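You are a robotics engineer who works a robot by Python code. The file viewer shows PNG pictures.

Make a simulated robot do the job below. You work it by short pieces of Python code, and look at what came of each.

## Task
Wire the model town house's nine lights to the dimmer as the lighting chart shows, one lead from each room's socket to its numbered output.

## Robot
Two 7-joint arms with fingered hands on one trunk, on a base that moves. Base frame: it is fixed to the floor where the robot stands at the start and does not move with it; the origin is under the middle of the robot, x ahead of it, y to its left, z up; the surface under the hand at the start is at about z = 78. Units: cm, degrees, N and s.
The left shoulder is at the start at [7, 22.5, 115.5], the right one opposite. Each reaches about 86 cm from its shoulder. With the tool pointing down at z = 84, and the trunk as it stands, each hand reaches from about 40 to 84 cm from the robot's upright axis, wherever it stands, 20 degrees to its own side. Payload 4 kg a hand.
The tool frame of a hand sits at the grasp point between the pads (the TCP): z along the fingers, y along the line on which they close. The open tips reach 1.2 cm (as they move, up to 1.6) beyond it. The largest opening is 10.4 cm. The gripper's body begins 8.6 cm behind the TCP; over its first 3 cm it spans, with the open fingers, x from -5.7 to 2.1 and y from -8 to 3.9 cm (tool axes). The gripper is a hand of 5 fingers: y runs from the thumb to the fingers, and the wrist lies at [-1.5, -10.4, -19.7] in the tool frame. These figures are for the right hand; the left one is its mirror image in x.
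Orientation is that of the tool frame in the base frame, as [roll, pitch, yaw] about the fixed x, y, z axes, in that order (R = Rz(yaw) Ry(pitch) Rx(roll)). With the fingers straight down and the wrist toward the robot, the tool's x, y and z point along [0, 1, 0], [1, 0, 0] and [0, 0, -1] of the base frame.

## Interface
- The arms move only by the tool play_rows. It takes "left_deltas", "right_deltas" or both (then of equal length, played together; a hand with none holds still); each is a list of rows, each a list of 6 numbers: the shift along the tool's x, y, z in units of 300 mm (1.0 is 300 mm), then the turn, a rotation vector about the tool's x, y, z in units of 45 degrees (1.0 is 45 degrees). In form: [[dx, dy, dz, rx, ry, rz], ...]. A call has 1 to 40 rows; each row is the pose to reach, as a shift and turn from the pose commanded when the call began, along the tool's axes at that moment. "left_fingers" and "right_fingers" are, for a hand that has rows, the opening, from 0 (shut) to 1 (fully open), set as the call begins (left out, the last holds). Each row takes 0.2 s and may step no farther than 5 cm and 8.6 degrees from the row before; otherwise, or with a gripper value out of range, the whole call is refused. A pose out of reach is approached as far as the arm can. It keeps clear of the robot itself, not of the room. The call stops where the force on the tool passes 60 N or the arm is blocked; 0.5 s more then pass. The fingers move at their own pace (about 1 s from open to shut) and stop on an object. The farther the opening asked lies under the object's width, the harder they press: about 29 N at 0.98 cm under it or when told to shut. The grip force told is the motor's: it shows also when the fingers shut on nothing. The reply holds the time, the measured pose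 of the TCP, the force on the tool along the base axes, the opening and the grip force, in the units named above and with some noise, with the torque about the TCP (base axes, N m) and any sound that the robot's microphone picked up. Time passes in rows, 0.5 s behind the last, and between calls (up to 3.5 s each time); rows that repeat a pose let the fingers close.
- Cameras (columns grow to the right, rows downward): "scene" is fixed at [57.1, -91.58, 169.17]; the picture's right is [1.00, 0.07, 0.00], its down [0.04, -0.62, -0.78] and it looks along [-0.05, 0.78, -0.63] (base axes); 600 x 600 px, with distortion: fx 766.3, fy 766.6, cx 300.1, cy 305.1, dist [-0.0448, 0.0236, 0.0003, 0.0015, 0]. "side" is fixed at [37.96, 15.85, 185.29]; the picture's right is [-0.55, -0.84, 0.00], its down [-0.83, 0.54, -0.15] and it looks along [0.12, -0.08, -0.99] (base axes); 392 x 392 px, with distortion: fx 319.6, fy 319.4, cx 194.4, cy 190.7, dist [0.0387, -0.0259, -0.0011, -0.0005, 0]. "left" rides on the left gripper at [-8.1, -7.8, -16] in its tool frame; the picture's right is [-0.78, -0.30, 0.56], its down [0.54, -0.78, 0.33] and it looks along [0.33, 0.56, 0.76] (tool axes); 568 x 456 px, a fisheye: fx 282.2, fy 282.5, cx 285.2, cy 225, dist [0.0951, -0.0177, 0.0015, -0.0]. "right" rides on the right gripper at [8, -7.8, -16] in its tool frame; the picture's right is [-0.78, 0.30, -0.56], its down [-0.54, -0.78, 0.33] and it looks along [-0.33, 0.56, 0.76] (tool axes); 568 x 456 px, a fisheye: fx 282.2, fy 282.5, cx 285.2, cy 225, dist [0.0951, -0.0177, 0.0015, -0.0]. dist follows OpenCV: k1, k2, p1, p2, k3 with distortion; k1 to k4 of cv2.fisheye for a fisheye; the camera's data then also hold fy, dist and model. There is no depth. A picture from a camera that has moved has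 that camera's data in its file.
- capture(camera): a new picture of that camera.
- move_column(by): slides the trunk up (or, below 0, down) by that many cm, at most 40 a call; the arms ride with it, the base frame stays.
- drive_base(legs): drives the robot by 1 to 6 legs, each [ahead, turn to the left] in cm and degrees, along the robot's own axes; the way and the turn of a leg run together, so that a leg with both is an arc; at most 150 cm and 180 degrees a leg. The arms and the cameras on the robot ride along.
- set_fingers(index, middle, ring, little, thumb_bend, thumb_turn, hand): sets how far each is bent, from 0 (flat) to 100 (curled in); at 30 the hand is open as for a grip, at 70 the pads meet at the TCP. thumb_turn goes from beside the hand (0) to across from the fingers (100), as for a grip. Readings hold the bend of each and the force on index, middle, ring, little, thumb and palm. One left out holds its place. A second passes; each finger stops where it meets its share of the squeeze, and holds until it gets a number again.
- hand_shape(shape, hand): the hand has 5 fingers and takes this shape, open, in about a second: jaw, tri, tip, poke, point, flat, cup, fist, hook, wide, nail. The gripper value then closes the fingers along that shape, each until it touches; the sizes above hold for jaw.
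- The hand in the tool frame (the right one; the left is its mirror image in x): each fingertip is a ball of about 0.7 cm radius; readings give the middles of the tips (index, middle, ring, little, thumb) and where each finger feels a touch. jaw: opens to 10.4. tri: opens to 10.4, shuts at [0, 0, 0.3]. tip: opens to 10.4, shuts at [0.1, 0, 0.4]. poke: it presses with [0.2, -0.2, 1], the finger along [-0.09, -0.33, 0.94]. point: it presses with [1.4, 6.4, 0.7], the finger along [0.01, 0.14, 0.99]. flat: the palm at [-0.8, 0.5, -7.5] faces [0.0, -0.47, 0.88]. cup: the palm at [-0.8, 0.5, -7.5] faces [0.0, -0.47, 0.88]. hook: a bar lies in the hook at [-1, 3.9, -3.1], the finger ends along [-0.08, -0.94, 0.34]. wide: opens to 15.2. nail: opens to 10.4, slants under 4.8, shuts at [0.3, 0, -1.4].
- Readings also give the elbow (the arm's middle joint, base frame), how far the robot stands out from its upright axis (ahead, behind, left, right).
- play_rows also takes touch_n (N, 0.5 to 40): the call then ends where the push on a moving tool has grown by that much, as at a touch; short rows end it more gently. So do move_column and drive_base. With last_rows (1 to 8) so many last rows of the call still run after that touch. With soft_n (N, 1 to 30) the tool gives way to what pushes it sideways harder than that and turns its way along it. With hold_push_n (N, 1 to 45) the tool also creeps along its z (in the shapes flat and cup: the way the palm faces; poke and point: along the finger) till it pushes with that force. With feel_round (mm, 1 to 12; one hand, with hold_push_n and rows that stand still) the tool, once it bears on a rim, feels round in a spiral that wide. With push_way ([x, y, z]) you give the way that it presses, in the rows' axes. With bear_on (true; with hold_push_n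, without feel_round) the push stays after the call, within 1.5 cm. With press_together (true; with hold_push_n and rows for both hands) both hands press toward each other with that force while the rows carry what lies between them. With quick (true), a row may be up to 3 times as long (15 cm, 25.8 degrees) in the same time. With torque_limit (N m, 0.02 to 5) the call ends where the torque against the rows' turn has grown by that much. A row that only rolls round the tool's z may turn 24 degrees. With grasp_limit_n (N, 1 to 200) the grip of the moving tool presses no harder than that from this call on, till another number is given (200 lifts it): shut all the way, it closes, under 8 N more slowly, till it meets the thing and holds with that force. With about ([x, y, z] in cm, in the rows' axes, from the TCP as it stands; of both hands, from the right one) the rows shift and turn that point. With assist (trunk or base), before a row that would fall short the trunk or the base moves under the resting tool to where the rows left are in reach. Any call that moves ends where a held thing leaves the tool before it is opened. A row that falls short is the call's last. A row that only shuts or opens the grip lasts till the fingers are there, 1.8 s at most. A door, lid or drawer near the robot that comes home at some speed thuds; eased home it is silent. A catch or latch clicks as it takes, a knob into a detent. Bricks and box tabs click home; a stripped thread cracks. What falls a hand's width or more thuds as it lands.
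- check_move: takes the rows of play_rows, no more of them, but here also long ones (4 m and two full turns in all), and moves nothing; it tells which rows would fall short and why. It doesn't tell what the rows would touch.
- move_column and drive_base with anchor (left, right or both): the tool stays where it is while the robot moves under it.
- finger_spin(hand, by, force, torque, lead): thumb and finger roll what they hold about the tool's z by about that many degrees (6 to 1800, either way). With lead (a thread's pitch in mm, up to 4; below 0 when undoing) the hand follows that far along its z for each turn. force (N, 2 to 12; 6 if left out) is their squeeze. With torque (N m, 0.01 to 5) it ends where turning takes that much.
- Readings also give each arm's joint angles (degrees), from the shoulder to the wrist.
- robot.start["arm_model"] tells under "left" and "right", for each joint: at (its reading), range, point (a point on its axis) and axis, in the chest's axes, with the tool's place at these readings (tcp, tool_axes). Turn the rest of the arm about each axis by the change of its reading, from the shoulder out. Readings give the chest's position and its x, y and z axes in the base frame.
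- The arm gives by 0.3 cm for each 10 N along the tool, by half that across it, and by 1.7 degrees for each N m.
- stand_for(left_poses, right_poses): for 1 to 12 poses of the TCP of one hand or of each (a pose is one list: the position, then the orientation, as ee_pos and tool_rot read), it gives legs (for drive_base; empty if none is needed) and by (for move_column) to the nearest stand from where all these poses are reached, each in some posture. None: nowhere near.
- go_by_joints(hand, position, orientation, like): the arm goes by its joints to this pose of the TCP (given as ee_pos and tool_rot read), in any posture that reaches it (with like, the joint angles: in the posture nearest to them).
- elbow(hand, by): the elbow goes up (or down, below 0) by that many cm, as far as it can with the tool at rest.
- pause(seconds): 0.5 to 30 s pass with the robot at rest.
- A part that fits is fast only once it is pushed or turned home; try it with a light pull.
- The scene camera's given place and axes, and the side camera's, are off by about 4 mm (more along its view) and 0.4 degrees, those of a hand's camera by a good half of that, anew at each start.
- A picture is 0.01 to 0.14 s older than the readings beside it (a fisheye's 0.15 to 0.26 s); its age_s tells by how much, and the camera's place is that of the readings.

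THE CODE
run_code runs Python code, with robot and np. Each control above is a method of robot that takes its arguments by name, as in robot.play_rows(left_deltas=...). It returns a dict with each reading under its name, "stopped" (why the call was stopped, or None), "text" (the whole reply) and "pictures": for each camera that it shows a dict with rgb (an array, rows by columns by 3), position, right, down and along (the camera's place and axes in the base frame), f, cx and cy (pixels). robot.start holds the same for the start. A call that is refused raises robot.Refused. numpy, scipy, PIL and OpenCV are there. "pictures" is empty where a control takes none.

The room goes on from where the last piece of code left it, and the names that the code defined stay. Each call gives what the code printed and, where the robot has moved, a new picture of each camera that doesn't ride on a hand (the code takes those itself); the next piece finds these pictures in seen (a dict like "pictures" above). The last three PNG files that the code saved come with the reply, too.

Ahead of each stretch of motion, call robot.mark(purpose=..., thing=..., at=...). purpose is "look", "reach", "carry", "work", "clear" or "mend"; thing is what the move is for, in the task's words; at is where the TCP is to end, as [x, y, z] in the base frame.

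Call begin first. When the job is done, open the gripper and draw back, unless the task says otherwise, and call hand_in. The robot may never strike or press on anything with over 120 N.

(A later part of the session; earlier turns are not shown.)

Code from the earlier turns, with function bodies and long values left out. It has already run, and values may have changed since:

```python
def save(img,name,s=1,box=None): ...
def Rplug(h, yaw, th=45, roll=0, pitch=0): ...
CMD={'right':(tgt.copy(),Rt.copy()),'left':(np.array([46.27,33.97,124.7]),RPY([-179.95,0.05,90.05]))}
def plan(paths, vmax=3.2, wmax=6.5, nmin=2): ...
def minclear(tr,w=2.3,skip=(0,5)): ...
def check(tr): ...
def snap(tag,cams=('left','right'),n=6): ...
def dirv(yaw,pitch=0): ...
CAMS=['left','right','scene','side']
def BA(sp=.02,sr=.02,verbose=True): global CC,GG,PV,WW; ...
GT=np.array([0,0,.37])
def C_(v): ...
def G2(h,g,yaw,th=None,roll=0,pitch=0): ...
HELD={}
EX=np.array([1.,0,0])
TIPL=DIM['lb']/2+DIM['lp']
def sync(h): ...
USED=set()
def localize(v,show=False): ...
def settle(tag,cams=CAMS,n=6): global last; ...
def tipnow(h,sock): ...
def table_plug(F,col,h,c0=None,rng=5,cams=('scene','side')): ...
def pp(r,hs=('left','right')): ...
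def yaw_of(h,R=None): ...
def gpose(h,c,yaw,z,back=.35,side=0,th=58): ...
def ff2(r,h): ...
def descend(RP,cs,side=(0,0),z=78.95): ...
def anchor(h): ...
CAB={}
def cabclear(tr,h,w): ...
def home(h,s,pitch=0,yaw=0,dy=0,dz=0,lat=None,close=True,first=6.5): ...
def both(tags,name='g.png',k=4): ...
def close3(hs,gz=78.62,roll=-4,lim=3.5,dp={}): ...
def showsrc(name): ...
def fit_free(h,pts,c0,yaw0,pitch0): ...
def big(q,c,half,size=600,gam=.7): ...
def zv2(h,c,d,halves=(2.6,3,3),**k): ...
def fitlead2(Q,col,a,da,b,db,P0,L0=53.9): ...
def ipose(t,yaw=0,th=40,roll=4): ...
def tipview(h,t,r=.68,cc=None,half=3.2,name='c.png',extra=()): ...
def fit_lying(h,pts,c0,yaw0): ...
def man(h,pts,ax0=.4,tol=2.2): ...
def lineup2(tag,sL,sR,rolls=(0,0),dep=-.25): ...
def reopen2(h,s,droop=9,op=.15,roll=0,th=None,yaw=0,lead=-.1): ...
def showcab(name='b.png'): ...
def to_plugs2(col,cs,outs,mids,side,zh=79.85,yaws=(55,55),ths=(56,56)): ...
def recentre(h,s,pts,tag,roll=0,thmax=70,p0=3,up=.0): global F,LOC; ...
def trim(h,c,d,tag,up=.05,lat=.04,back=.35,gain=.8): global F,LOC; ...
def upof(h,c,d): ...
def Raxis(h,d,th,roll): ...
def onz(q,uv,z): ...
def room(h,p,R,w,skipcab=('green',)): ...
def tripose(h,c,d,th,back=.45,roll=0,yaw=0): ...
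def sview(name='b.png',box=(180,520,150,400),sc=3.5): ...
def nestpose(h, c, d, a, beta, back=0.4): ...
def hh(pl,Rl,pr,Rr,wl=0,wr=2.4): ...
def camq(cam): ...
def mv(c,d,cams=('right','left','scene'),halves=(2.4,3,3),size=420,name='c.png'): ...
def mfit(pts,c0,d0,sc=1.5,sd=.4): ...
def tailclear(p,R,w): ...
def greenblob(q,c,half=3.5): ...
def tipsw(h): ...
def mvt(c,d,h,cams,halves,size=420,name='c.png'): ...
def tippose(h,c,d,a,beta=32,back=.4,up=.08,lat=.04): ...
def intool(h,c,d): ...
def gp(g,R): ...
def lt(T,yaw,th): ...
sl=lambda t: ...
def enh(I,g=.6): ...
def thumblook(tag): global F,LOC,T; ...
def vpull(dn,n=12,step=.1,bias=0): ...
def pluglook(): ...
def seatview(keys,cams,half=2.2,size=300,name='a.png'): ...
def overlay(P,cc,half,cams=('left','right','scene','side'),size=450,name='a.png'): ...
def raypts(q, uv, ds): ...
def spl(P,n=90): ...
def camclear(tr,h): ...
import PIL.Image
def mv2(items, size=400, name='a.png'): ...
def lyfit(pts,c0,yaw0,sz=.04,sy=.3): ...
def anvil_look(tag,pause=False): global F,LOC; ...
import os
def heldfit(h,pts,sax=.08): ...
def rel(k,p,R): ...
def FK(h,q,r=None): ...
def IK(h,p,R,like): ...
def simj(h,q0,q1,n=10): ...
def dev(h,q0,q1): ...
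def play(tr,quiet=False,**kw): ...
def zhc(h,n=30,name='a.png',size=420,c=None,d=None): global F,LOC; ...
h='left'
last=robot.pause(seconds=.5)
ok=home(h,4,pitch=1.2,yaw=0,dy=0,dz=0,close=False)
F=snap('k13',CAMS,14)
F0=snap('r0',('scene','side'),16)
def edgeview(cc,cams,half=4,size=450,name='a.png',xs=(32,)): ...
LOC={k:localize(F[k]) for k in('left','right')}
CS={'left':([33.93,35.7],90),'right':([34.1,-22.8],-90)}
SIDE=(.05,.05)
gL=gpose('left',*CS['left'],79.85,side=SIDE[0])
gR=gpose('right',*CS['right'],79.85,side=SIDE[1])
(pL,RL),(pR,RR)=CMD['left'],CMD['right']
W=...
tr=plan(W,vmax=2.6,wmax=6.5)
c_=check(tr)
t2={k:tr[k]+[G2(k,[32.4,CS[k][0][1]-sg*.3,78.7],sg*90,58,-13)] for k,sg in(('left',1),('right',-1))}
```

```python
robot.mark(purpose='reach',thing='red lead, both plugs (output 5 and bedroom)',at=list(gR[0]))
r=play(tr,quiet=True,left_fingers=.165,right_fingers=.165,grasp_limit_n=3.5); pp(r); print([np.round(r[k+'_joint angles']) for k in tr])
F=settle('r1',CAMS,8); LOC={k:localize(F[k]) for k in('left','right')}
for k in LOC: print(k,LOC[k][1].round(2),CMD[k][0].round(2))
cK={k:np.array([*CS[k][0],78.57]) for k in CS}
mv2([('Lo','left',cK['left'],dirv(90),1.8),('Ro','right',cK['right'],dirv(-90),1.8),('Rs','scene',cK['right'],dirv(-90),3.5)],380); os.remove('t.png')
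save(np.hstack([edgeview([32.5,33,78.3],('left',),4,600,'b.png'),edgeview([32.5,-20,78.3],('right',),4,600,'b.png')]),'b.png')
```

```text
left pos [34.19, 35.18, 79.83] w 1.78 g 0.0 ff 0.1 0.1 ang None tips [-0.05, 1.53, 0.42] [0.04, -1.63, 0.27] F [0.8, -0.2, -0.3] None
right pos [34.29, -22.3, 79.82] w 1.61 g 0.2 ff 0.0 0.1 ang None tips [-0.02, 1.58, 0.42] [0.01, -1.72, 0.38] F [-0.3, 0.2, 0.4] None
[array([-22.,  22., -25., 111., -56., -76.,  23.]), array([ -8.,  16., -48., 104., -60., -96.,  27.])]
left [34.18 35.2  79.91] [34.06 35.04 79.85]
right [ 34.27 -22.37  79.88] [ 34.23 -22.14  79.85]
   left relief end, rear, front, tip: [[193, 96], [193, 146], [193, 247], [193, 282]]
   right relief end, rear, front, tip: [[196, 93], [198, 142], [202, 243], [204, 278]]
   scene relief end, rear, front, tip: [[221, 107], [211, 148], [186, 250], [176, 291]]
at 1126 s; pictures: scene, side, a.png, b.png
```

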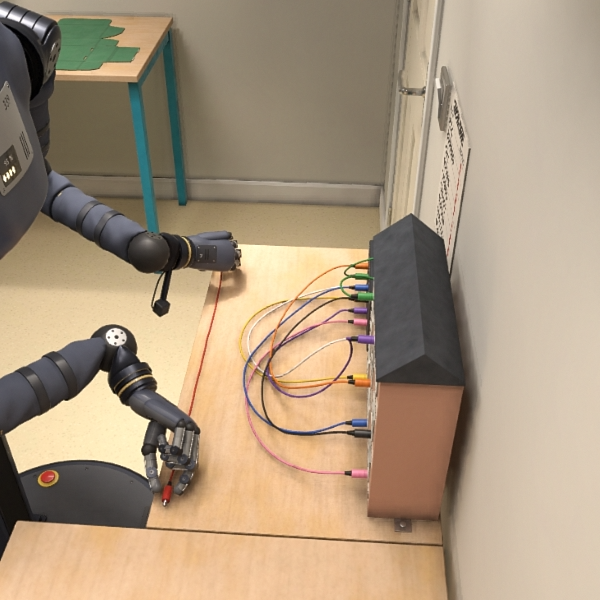

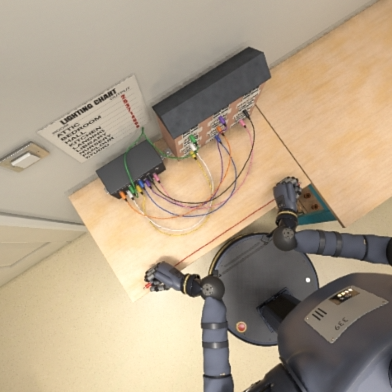

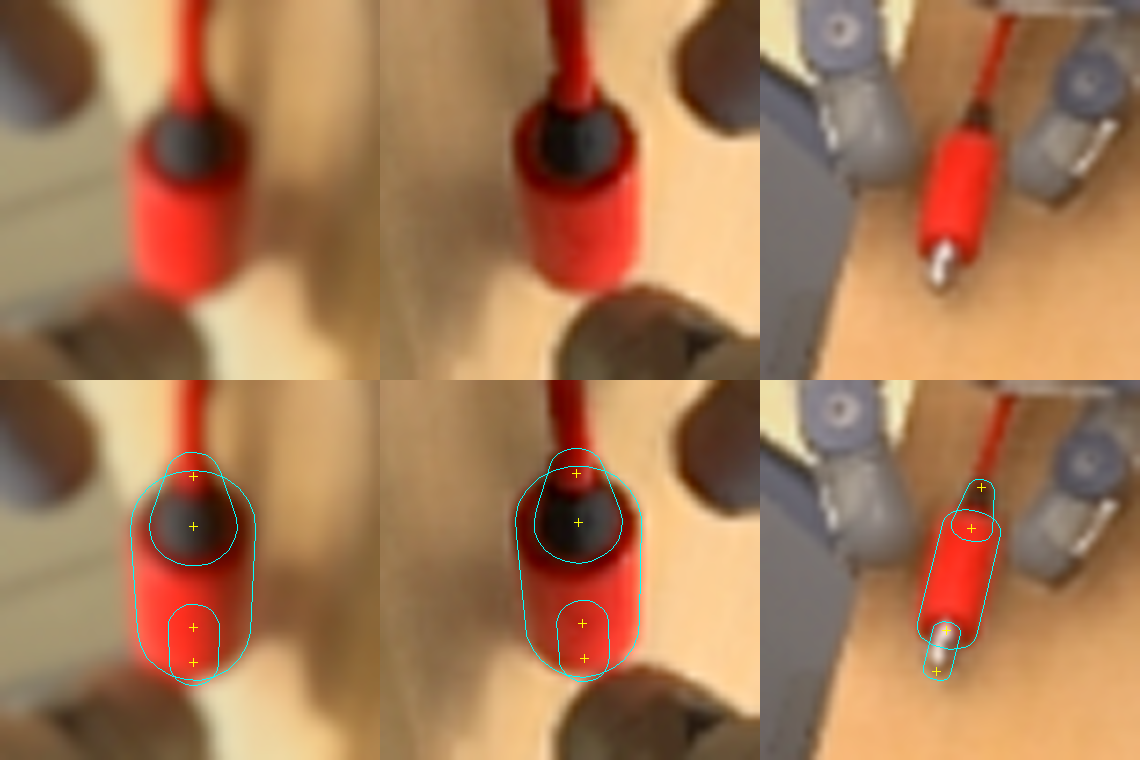

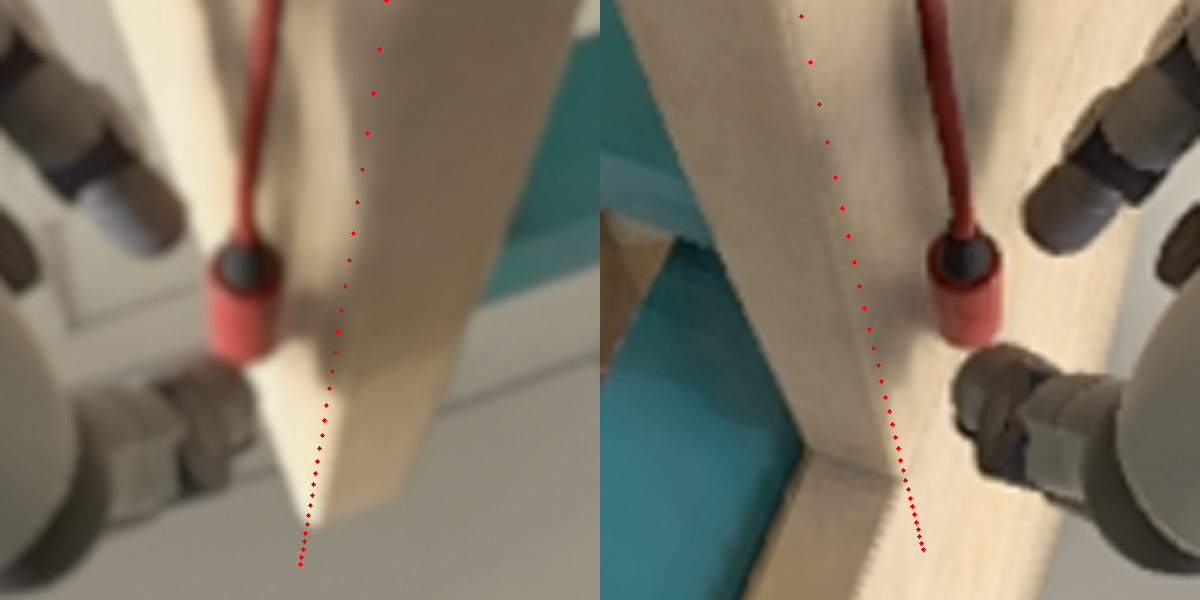

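```python
RP={'left':(np.array([33.94,35.7,78.57]),90),'right':(np.array([34.1,-22.8,78.57]),-90)}
r=descend(RP,CS,SIDE,z=79.0)
F=snap('r2',('left','right'),4); LOC={k:localize(F[k]) for k in('left','right')}
for k in LOC: print(k,(LOC[k][1]+LOC[k][2]@GT).round(2))
save(np.hstack([big(LOC[k][0],RP[k][0],3,500) for k in LOC]),'a.png')
```

```text
left down [33.88, 35.06, 79.04] ff (0.0, 0.0) F [-0.4, -0.3, -0.5] ang None
right down [34.05, -22.03, 79.09] ff (0.0, 0.1) F [-0.3, -0.7, 1.1] ang None
left [33.94 35.31 78.79]
right [ 34.07 -22.36  78.92]
at 1127 s; pictures: scene, side, a.png
```

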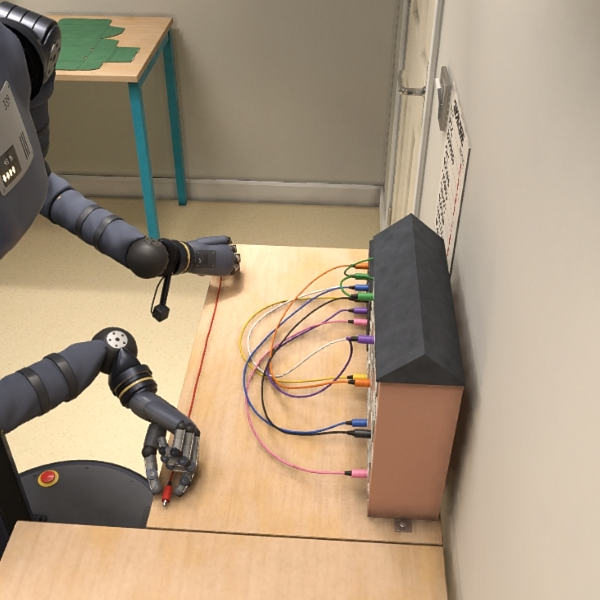

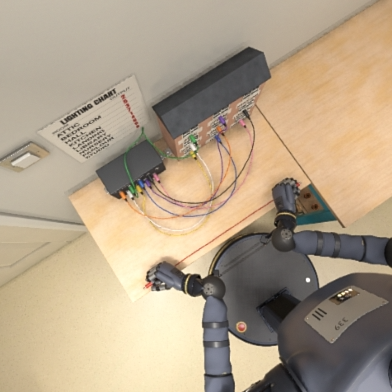

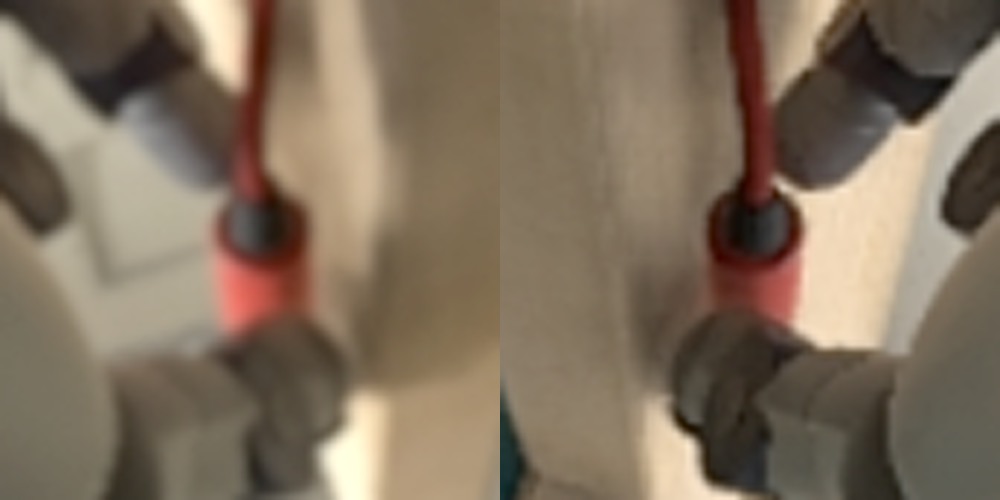

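```python
r=close3(('left','right'),gz=78.65)
F=snap('r3',('left','right','scene'),6); LOC={k:localize(F[k]) for k in('left','right')}
cK={}
for k,sg in(('left',1),('right',-1)): G=LOC[k][1]+LOC[k][2]@GT; print(k,G.round(2)); cK[k]=np.array([G[0],RP[k][0][1],78.57])
mv2([('Lo','left',cK['left'],dirv(90),1.6),('Ro','right',cK['right'],dirv(-90),1.6),('Rs','scene',cK['right'],dirv(-90),3)],380); os.remove('t.png')
```

```text
left pos [33.87, 35.03, 78.99] w 0.86 g 2.9 ff 3.6 3.9 ang [17, 20] tips [-0.07, 1.14, 0.38] [0.09, -1.16, 0.29] F [-0.16, -0.16, 2.2] None
right pos [34.25, -22.03, 78.86] w 0.56 g 3.2 ff 5.2 5.4 ang [49, 49] tips [-0.01, 1.11, 0.48] [-0.19, -1.19, 0.26] F [0.26, 0.22, 3.6] None
left [33.92 35.23 78.76]
right [ 34.24 -22.35  78.68]
   left relief end, rear, front, tip: [[184, 87], [190, 141], [201, 252], [205, 290]]
   right relief end, rear, front, tip: [[204, 87], [200, 141], [191, 252], [188, 290]]
   scene relief end, rear, front, tip: [[227, 92], [215, 141], [185, 262], [174, 311]]
at 1128 s; pictures: scene, side, a.png
```

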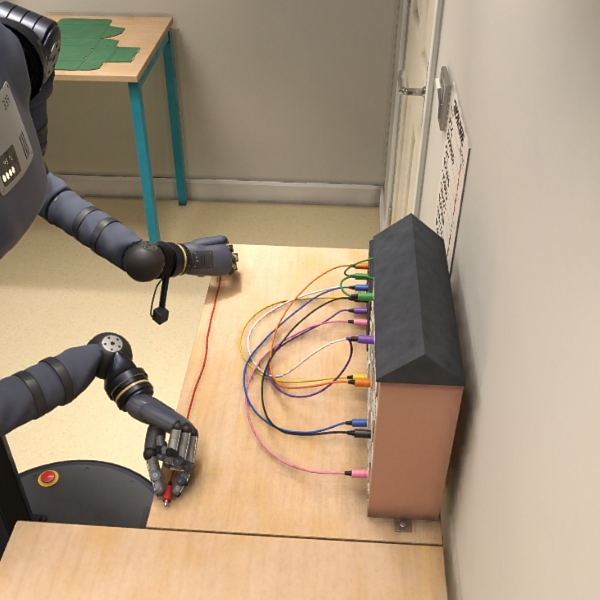

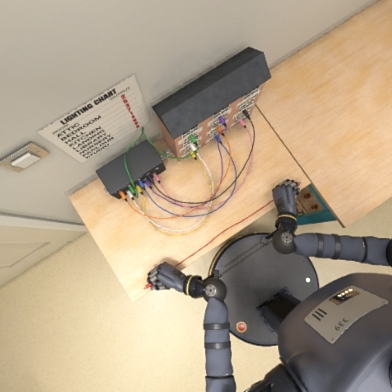

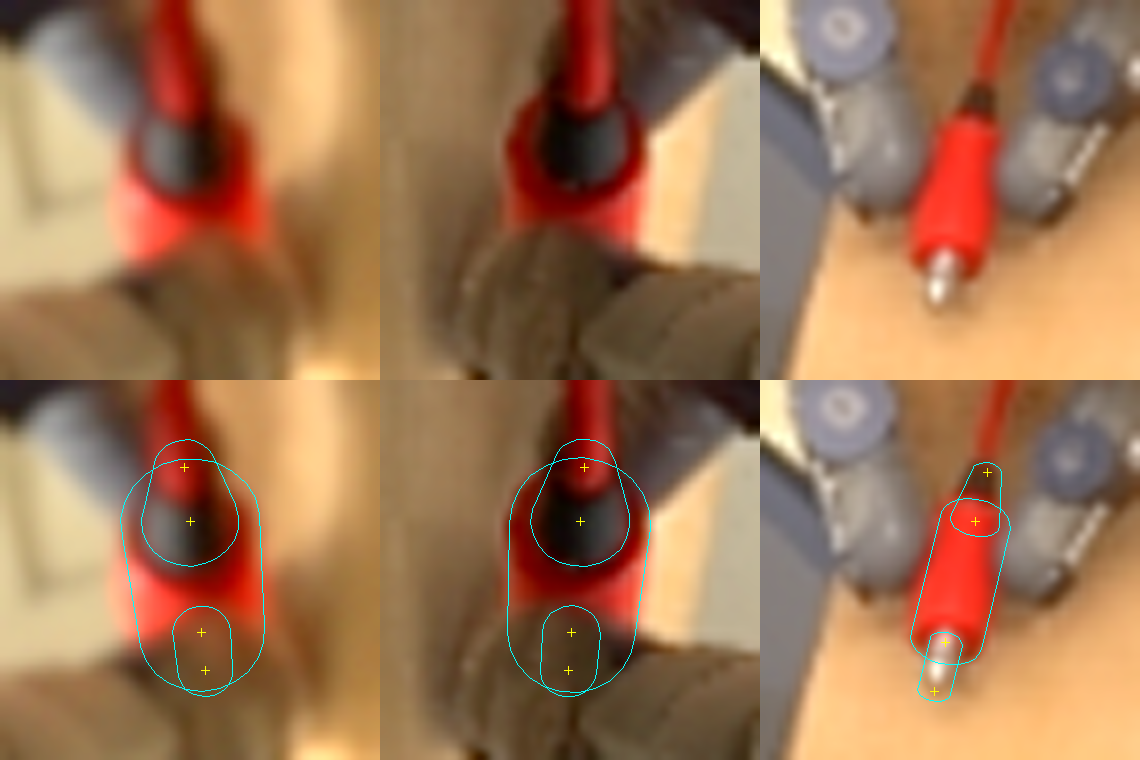

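```python
oL,doL=lyfit([('Lo',-2.2,178,98,5),('Lo',-1.2,186,150,3)],cK['left'],90,.1,.1); intool('left',oL,doL)
oR,doR=lyfit([('Ro',-2.2,206,92,5),('Ro',-1.2,198,149,3),('Rs',-1.2,210,138,8),('Rs',1.2,186,262,5),('Rs',2.15,176,305,5)],cK['right'],-90,.1,.15); intool('right',oR,doR)
for k,o,d in(('left',oL,doL),('right',oR,doR)): q,pt,Rt=LOC[k]; HELD[k]=(Rt.T@(o-pt),Rt.T@d)
tr={}
for k,o,sg in(('left',oL,1),('right',oR,-1)):
    p,R=CMD[k]; g=p+R@GT; dx=32.38-o[0]; yw=yaw_of(k)
    tr[k]=[G2(k,g+[dx*a,-sg*.15*a,z],yw,58,-4-10*b) for a,b,z in((0,0,.3),(.15,.1,.62),(.5,.45,.7),(.85,.85,.62),(1,1,.55),(1,1,.55),(1,1,.55))]
c_=check(tr); print(c_); assert 'every row' in c_
robot.mark(purpose='carry',thing='red lead, both plugs',at=list(tr['right'][-1][0]))
r=play(tr,quiet=True,grasp_limit_n=3.5); pp(r); print([np.round(r[k+'_joint angles']) for k in tr])
anvil_look('r4')
save(np.hstack([edgeview([32.3,35.5,78.5],('left',),2.5,600,'b.png'),edgeview([32.3,-22.6,78.5],('right',),2.5,600,'b.png')]),'b.png')
```

```text
res [ 0.4 -0.1 -0.1  0.  -0.   0.  -0.   0.5] c [33.86 35.7  78.62] yaw 89.5
   in tool: across -0.07 up -0.13 pinch behind middle 0.47  angle to fingers 32.0  yaw 0.4
res [-0.6  0.7  0.4 -0.6  0.1  0.  -0.2 -0.5 -0.3  0.7 -0.   0.2  0.1  0.1] c [ 34.2  -22.76  78.58] yaw -88.7
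   in tool: across -0.06 up -0.09 pinch behind middle 0.42  angle to fingers 31.8  yaw 0.8
every row is in reach
left pos [32.58, 34.75, 79.35] w 0.86 g 3.4 ff 3.1 3.0 ang [16, 1] tips [-0.07, 1.14, 0.38] [0.0, -1.21, 0.32] F [0.11, 0.22, -0.01] None
right pos [32.22, -21.84, 79.18] w 0.4 g 2.8 ff 3.2 3.3 ang [17, -5] tips [0.1, 1.08, 0.5] [-0.04, -1.2, 0.37] F [0.05, 0.31, 0.11] None
[array([-26.,  23., -27., 107., -72., -74.,  45.]), array([-11.,  17., -54.,  99., -72., -96.,  44.])]
left G [32.64 35.06 79.24] plug [32.6  35.53 79.1 ] tips [-0.07, 1.14, 0.38] [0.0, -1.21, 0.32]
right G [ 32.24 -22.23  79.03] plug [ 32.21 -22.65  78.93] tips [0.1, 1.08, 0.5] [-0.04, -1.2, 0.37]
   left relief end, rear, front, tip: [[208, 115], [214, 165], [224, 267], [228, 302]]
   side relief end, rear, front, tip: [[351, 154], [295, 191], [161, 281], [107, 316]]
   right relief end, rear, front, tip: [[222, 117], [218, 164], [212, 259], [209, 292]]
   scene relief end, rear, front, tip: [[251, 100], [238, 154], [206, 286], [193, 340]]
at 1130 s; pictures: scene, side, a.png, b.png
```

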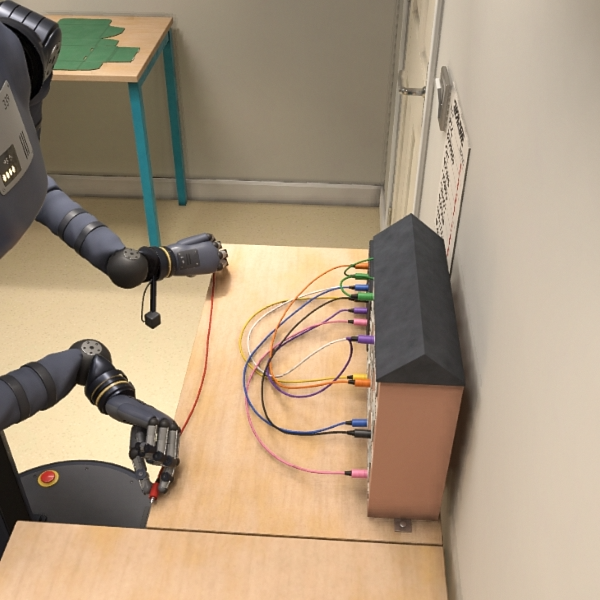

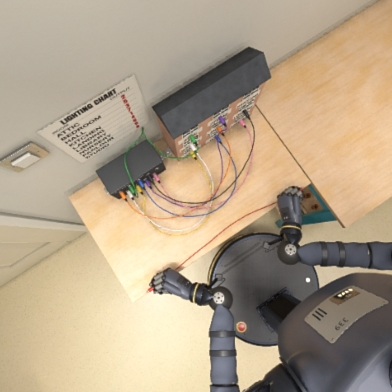

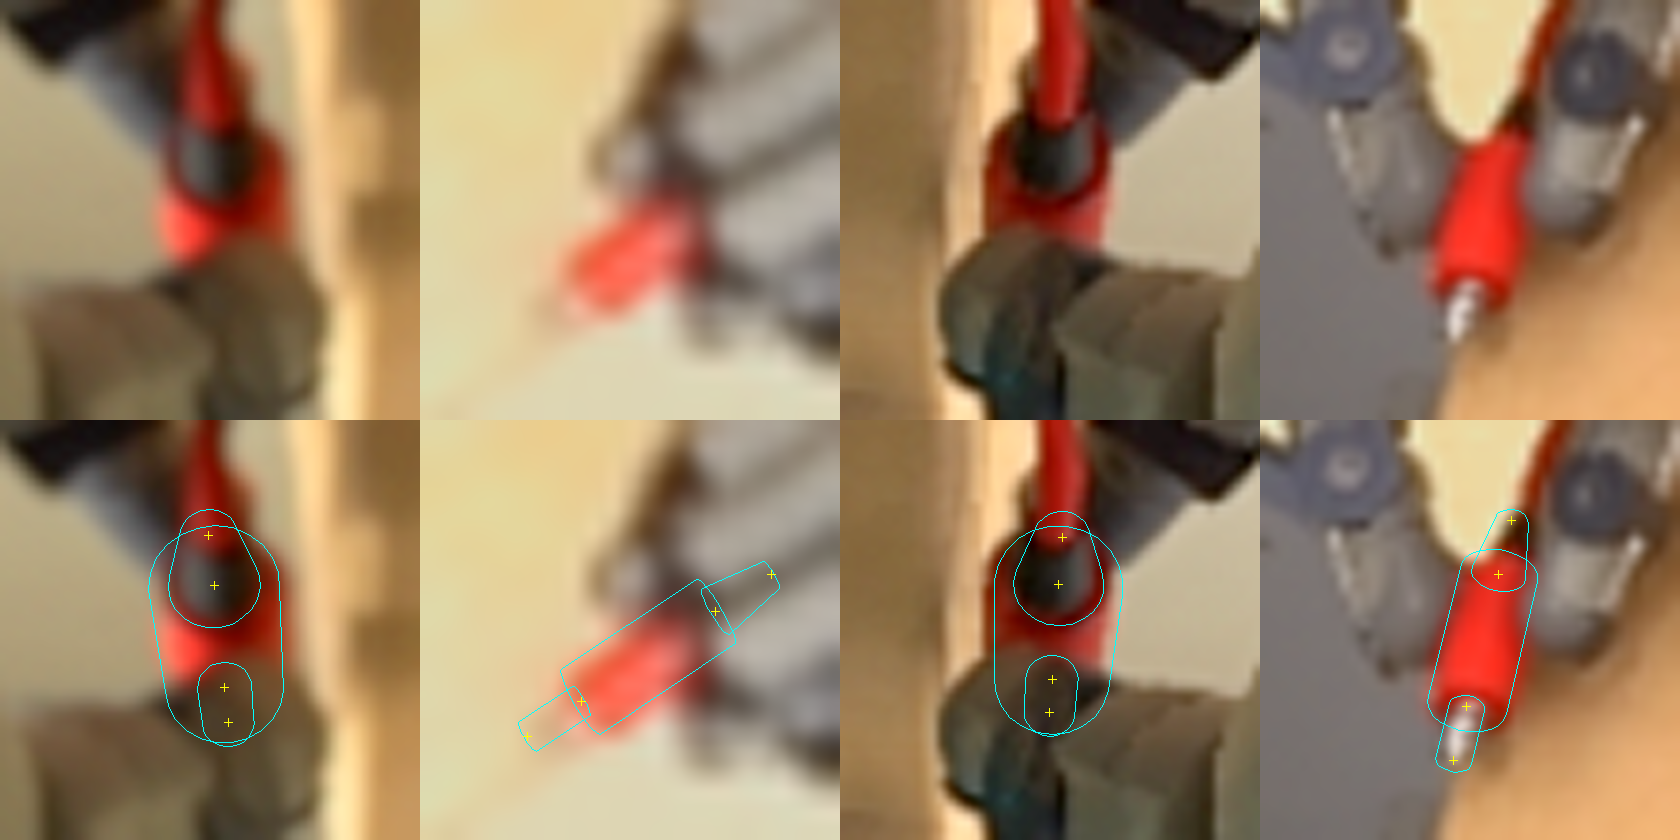

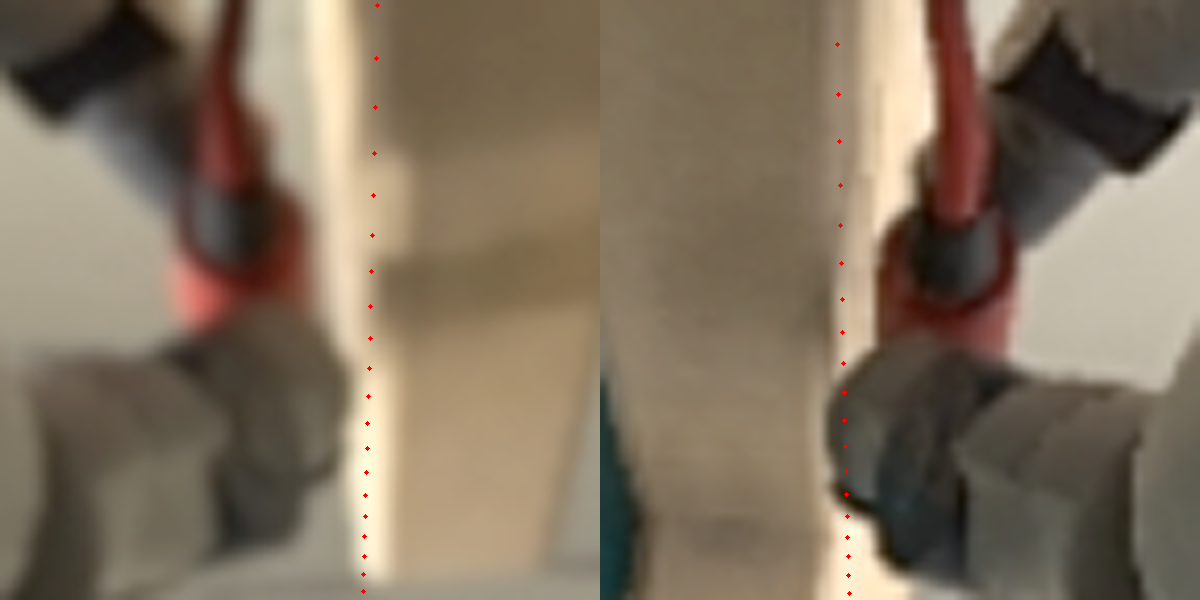

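```python
oL,doL=heldfit('left',[('Lo',-2.2,212,118,5),('Lo',-1.2,222,167,3),('Lo',1.2,229,265,7)])
oR,doR=heldfit('right',[('Ro',-2.2,220,115,5),('Ro',-1.2,208,162,3),('Ro',1.2,205,258,7),('Rs',1.2,208,283,5),('Rs',2.15,194,333,5)])
robot.mark(purpose='work',thing='seat the red plugs in the middle of the pinch',at=list(CMD['right'][0]+[.13,0,-.4]))
tr={}
for k,dx,dz in(('left',32.38-oL[0],-.61),('right',(32.38-oR[0])*.8,-.41)):
    p,R=CMD[k]; tr[k]=[(p+np.array([dx*a,0,dz*z]),R) for a,z in((.8,.25),(1,.5),(1,.72),(1,.9),(1,1),(1,1),(1,1))]
r=play(tr,quiet=True,grasp_limit_n=1.5); pp(r); print([l for l in r['text'].split('\n') if 'touch' in l])
anvil_look('r5')
```

```text
left res [ 0.6  0.1 -0.5 -0.1  0.4  0.1  0.1 -0.2 -0.2  0.2 -0.1] c [32.59 35.54 79.03] yaw,pitch [88.9 -0.3]
   in tool: across -0.10 up -0.19 pinch behind middle 0.48  angle to fingers 31.5  yaw 1.0
right res [-1.2  0.   1.1 -0.1  0.1 -0.1 -0.2  0.2  0.   1.  -1.  -0.3 -0.2  0.1  0. ] c [ 32.18 -22.57  78.87] yaw,pitch [-88.8   0.5]
   in tool: across -0.10 up -0.15 pinch behind middle 0.33  angle to fingers 31.9  yaw 1.0
left pos [32.14, 34.77, 78.82] w 0.71 g 1.4 ff 2.3 2.2 ang [14, -1] tips [-0.07, 1.14, 0.38] [0.13, -1.34, 0.3] F [-0.32, -0.07, 1.11] None
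right pos [32.49, -21.87, 78.84] w 0.7 g 1.8 ff 2.4 2.2 ang [13, 7] tips [0.11, 1.09, 0.39] [-0.26, -1.17, 0.32] F [0.18, 0.46, 1.48] None
['left_touch: [[-0.04, 0.42, 0.42], -, -, -, [0.01, -0.58, 0.43]]', 'right_touch: [[0.11, 0.56, 0.37], -, -, -, [-0.09, -0.68, 0.41]]']
left G [32.25 35.12 78.7 ] plug [32.21 35.6  78.49] tips [-0.07, 1.14, 0.38] [0.13, -1.34, 0.3]
right G [ 32.49 -22.16  78.67] plug [ 32.44 -22.5   78.51] tips [0.11, 1.09, 0.39] [-0.26, -1.17, 0.32]
   left relief end, rear, front, tip: [[207, 118], [213, 167], [224, 266], [227, 300]]
   side relief end, rear, front, tip: [[345, 154], [289, 190], [155, 277], [101, 312]]
   right relief end, rear, front, tip: [[221, 123], [219, 169], [213, 265], [212, 297]]
   scene relief end, rear, front, tip: [[252, 101], [240, 155], [208, 287], [195, 341]]
at 1132 s; pictures: scene, side, a.png
```

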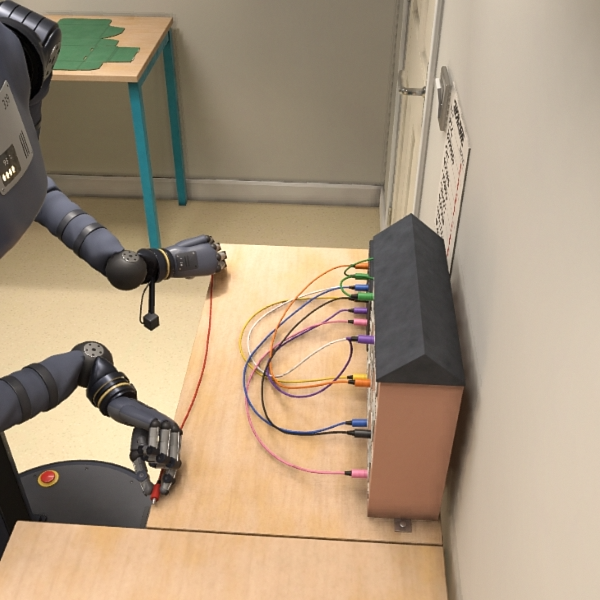

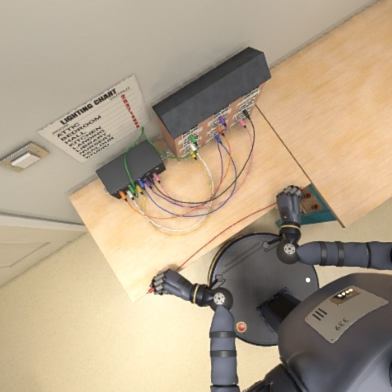

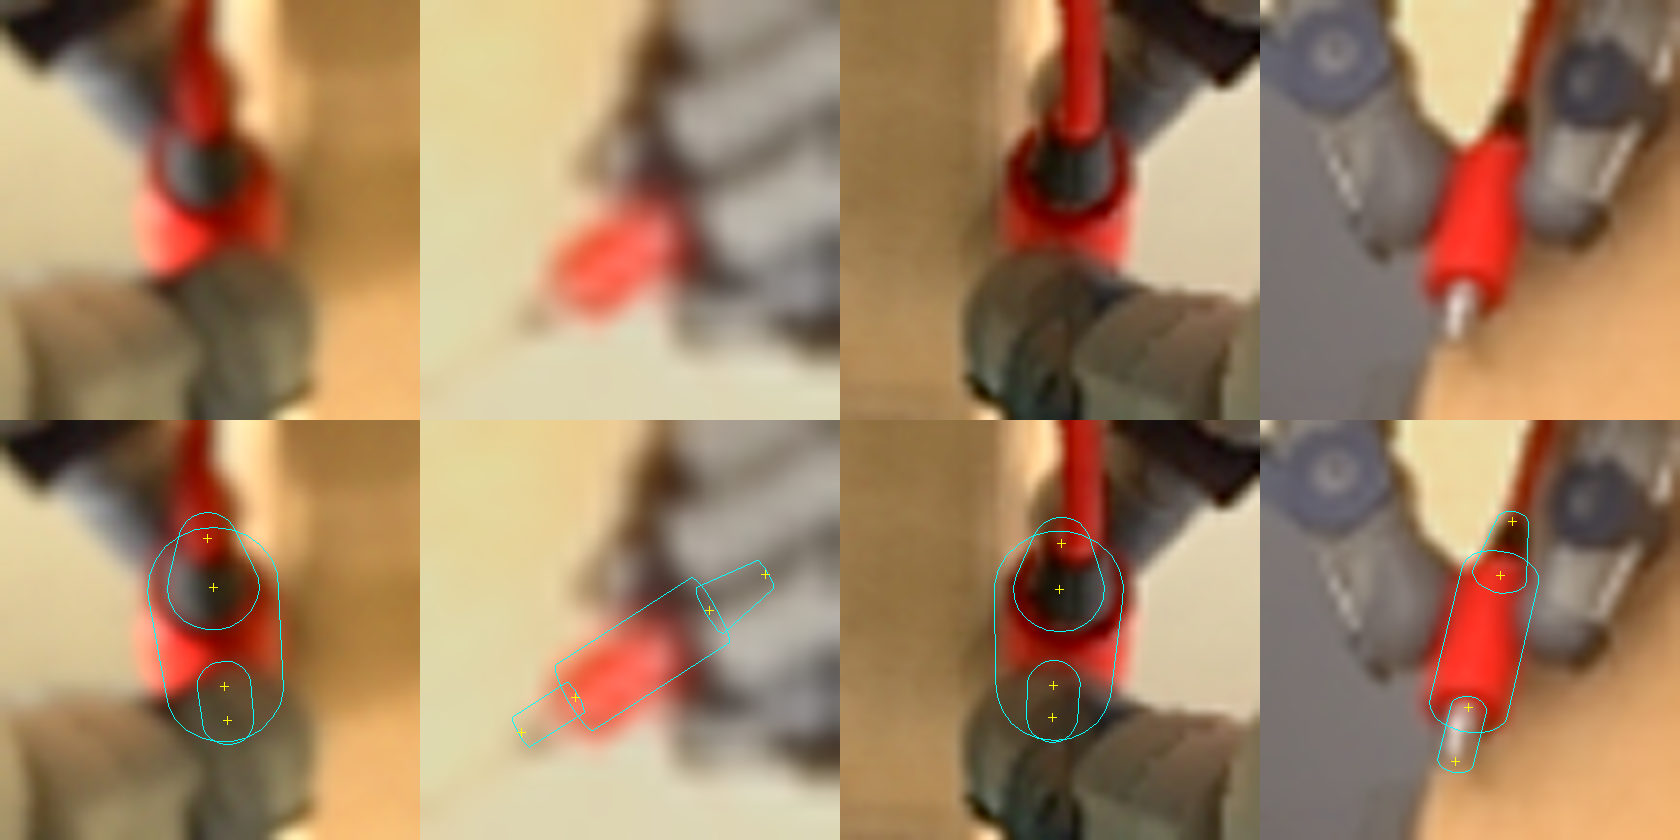

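```python
tr={}
for k,dx,dz in(('left',.05,-.13),('right',-.07,-.17)):
    p,R=CMD[k]; g=p+R@GT; yw=yaw_of(k); tr[k]=[G2(k,g+np.array([dx,0,dz])*a,yw,58,-14-3*a) for a in(.4,.8,1,1,1)]
r=play(tr,quiet=True,grasp_limit_n=1.0); pp(r); print([l for l in r['text'].split('\n') if 'touch' in l])
anvil_look('r6')
```

```text
left pos [32.24, 34.86, 78.65] w 0.57 g 1.5 ff 1.9 1.7 ang [-1, -6] tips [-0.1, 1.13, 0.5] [0.16, -1.24, 0.35] F [-0.32, -0.32, 1.14] None
right pos [32.41, -21.75, 78.6] w 0.7 g 0.9 ff 1.9 1.6 ang [16, -16] tips [0.11, 1.09, 0.39] [-0.11, -1.33, 0.29] F [0.09, -0.29, 0.9] None
['left_touch: [[0.03, 0.61, 0.38], -, -, -, [0.06, -0.66, 0.41]]', 'right_touch: [[0.08, 0.54, 0.41], -, -, -, [-0.12, -0.57, 0.33]]']
left G [32.27 35.15 78.5 ] plug [32.24 35.63 78.29] tips [-0.1, 1.13, 0.5] [0.16, -1.24, 0.35]
right G [ 32.52 -22.11  78.47] plug [ 32.48 -22.45  78.3 ] tips [0.11, 1.09, 0.39] [-0.11, -1.33, 0.29]
   left relief end, rear, front, tip: [[207, 118], [213, 167], [224, 266], [227, 300]]
   side relief end, rear, front, tip: [[344, 152], [288, 187], [154, 274], [100, 308]]
   right relief end, rear, front, tip: [[221, 123], [219, 169], [213, 265], [212, 297]]
   scene relief end, rear, front, tip: [[247, 97], [234, 151], [203, 284], [190, 337]]
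at 1133 s; pictures: scene, side, a.png
```

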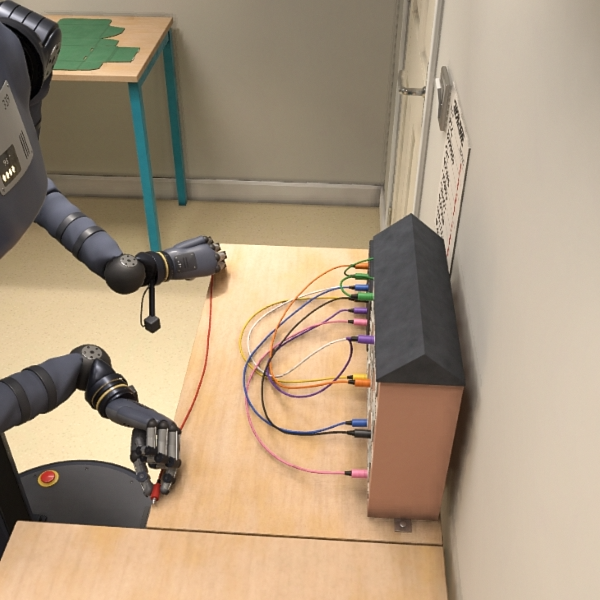

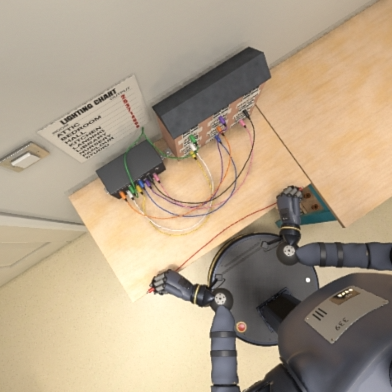

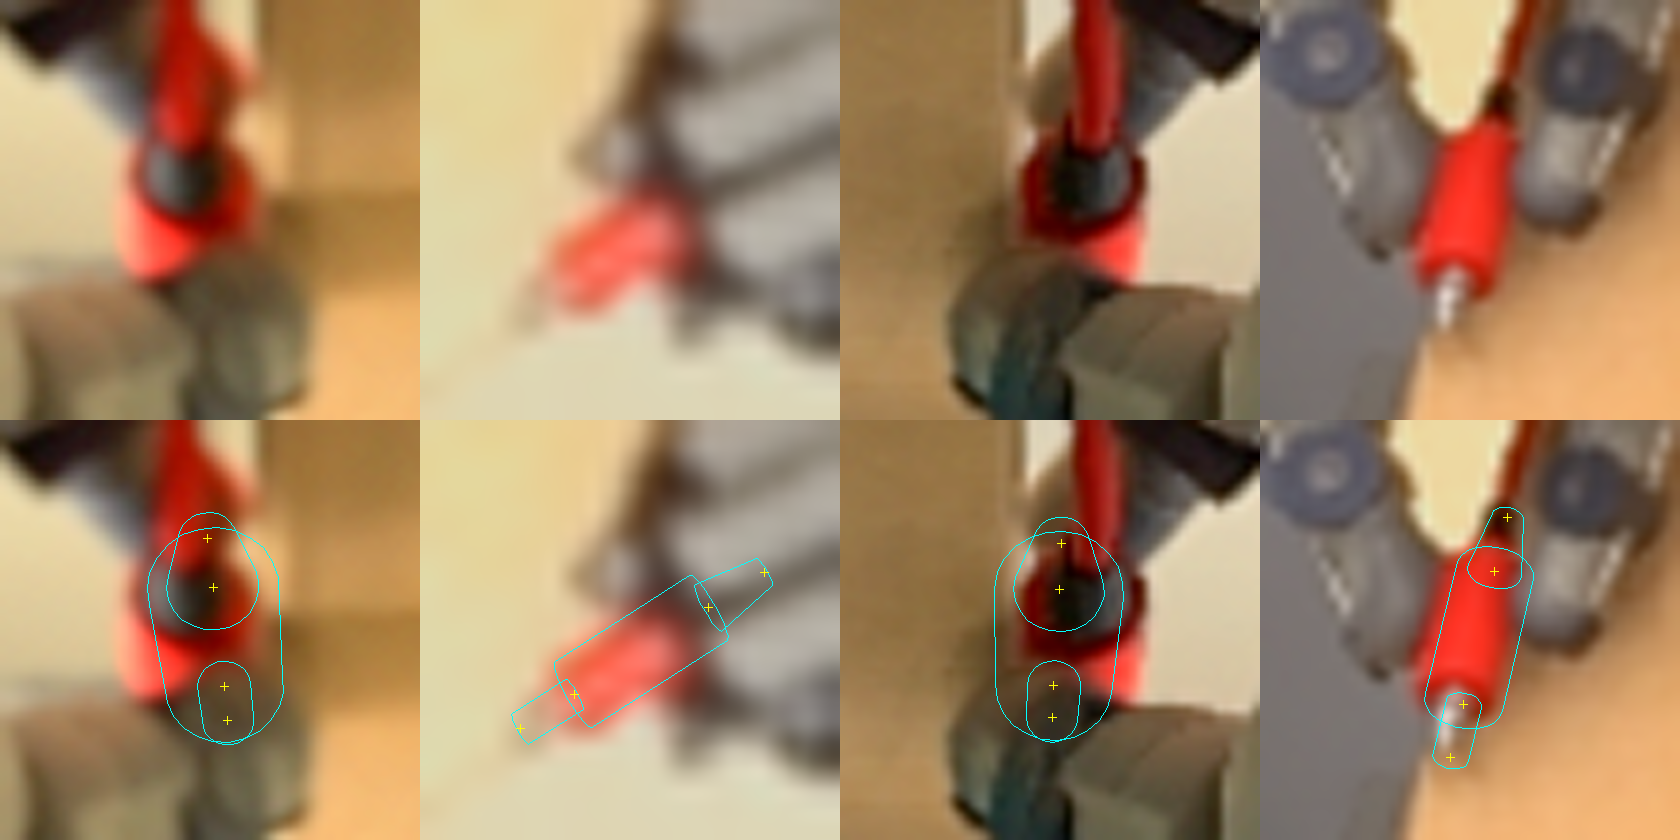

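```python
p,R=CMD['right']; pl,Rl=CMD['left']
r=play({'right':[(p,R),(p+[0,0,.05],R),(p+[0,0,.13],R),(p+[0,0,.15],R),(p+[0,0,.15],R)],'left':[(pl+[0,0,z],Rl) for z in(0,.03,.08,.12,.12)]},quiet=True,right_fingers=.125,grasp_limit_n=3.5); pp(r)
anvil_look('r7')
```

```text
left pos [32.34, 34.95, 78.79] w 0.68 g 2.4 ff 3.7 3.7 ang [26, -15] tips [-0.06, 1.03, 0.43] [0.1, -1.12, 0.27] F [0.6, -0.1, 0.1] None
right pos [32.24, -21.86, 78.74] w 1.02 g 0.0 ff 0.0 0.1 ang None tips [0.0, 1.48, 0.47] [0.01, -1.49, 0.32] F [0.2, 0.4, 0.1] None
left G [32.46 35.21 78.62] plug [32.43 35.68 78.4 ] tips [-0.06, 1.03, 0.43] [0.1, -1.12, 0.27]
right G [ 32.37 -22.14  78.64] plug [ 32.33 -22.47  78.47] tips [0.0, 1.48, 0.47] [0.01, -1.49, 0.32]
   left relief end, rear, front, tip: [[207, 118], [213, 167], [224, 266], [227, 300]]
   side relief end, rear, front, tip: [[355, 144], [299, 180], [164, 267], [111, 301]]
   right relief end, rear, front, tip: [[221, 123], [219, 169], [213, 265], [212, 297]]
   scene relief end, rear, front, tip: [[245, 101], [233, 154], [201, 287], [188, 341]]
at 1135 s; pictures: scene, side, a.png
```

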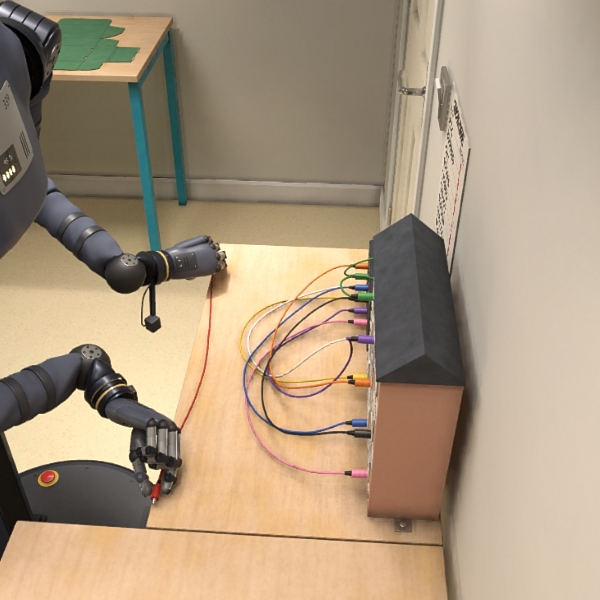

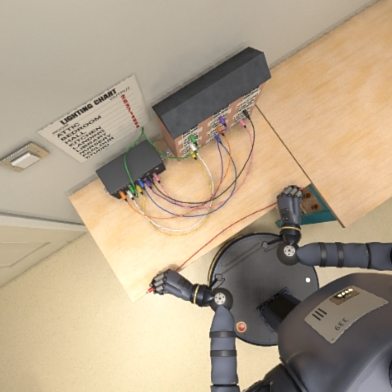

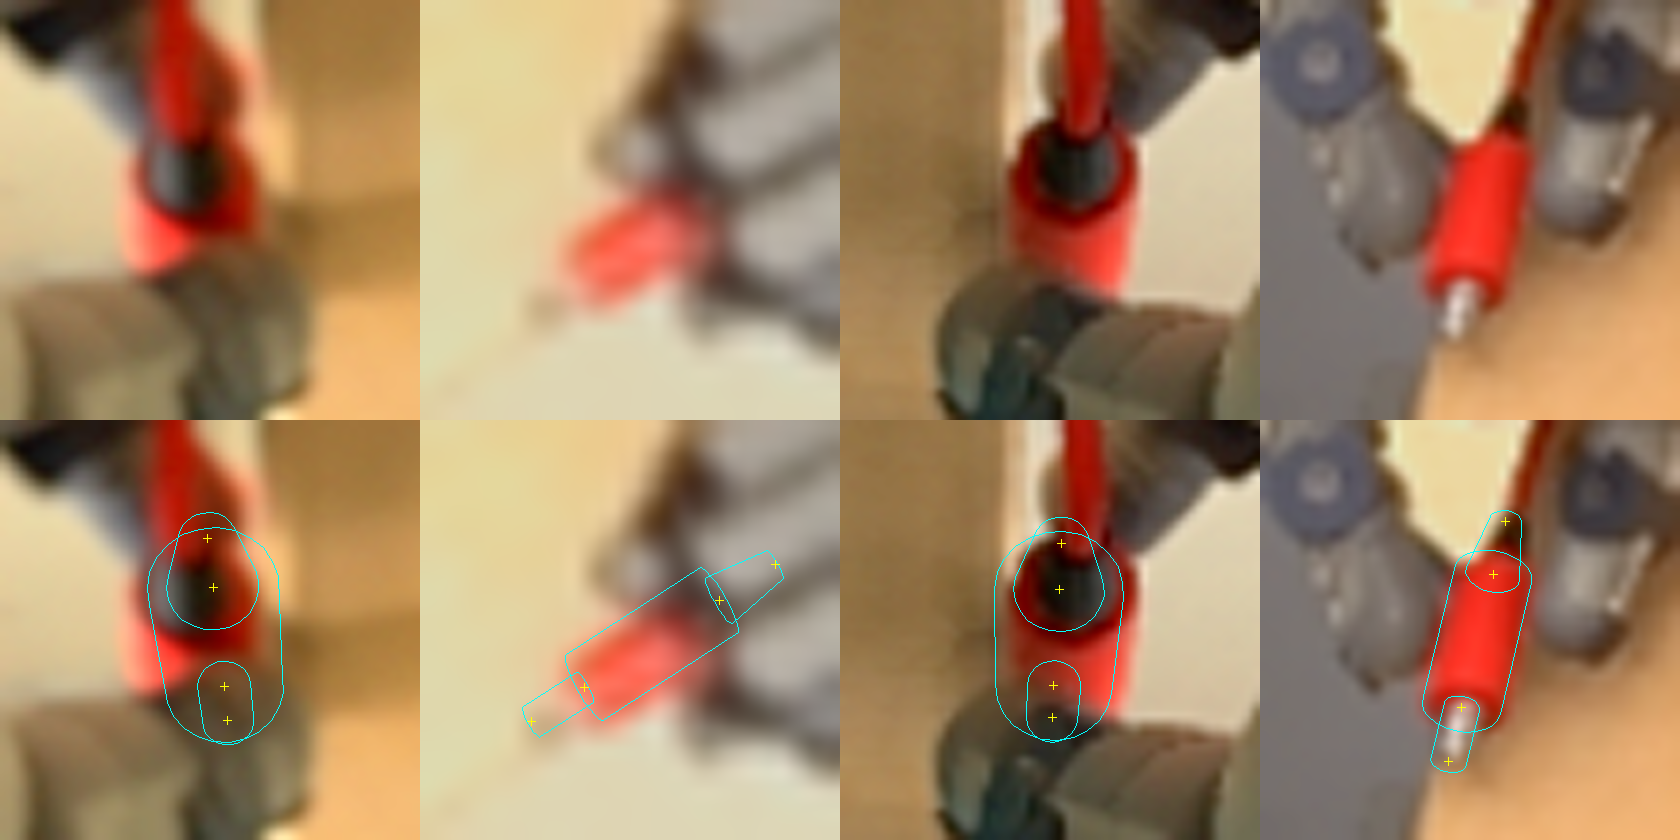

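```python
p,R=CMD['right']
r=play({'right':[(p+[.03,0,.06],R)]*5},quiet=True,right_fingers=0.0,grasp_limit_n=3.5); pp(r,['right'])
print(min(ff2(r,'right')))
if min(ff2(r,'right'))>2:
    robot.mark(purpose='carry',thing='red lead, plugs to output 5 and the bedroom socket',at=list(WW['BEDROOM']+[-3.5,0,.4]))
    tr={}
    for k,sg in(('left',1),('right',-1)):
        p,R=CMD[k]; g=p+R@GT; yw=yaw_of(k); tr[k]=[G2(k,g+[x,-sg*a,b],yw,58,ro) for x,a,b,ro in((0,0,.15,-17),(.05,.05,.45,-16),(.25,.15,.9,-13.5),(.5,.3,1.3,-11))]
    r=play(tr,quiet=True,grasp_limit_n=4.5); pp(r)
anvil_look('r8')
```

```text
right pos [32.23, -21.87, 78.73] w 0.5 g 3.6 ff 4.3 4.4 ang [4, -11] tips [0.14, 0.99, 0.48] [-0.13, -1.28, 0.34] F [0.09, -0.05, -0.02] None
4.3
left pos [32.68, 34.37, 79.85] w 0.64 g 3.7 ff 3.5 3.7 ang [4, -10] tips [-0.15, 1.11, 0.53] [-0.03, -1.14, 0.29] F [-0.1, 0.3, -0.1] None
right pos [32.96, -21.41, 80.06] w 0.52 g 4.8 ff 5.3 5.3 ang [14, -10] tips [0.12, 0.99, 0.34] [0.02, -1.18, 0.34] F [0.0, -0.1, 0.0] None
left G [32.84 34.76 79.75] plug [32.79 35.24 79.55] tips [-0.15, 1.11, 0.53] [-0.03, -1.14, 0.29]
right G [ 32.98 -21.7   79.88] plug [ 32.92 -22.04  79.72] tips [0.12, 0.99, 0.34] [0.02, -1.18, 0.34]
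   left relief end, rear, front, tip: [[207, 118], [213, 167], [224, 266], [227, 300]]
   side relief end, rear, front, tip: [[358, 159], [302, 196], [166, 283], [113, 318]]
   right relief end, rear, front, tip: [[221, 123], [219, 169], [213, 265], [212, 297]]
   scene relief end, rear, front, tip: [[252, 105], [239, 159], [208, 291], [195, 344]]
at 1137 s; pictures: scene, side, a.png
```

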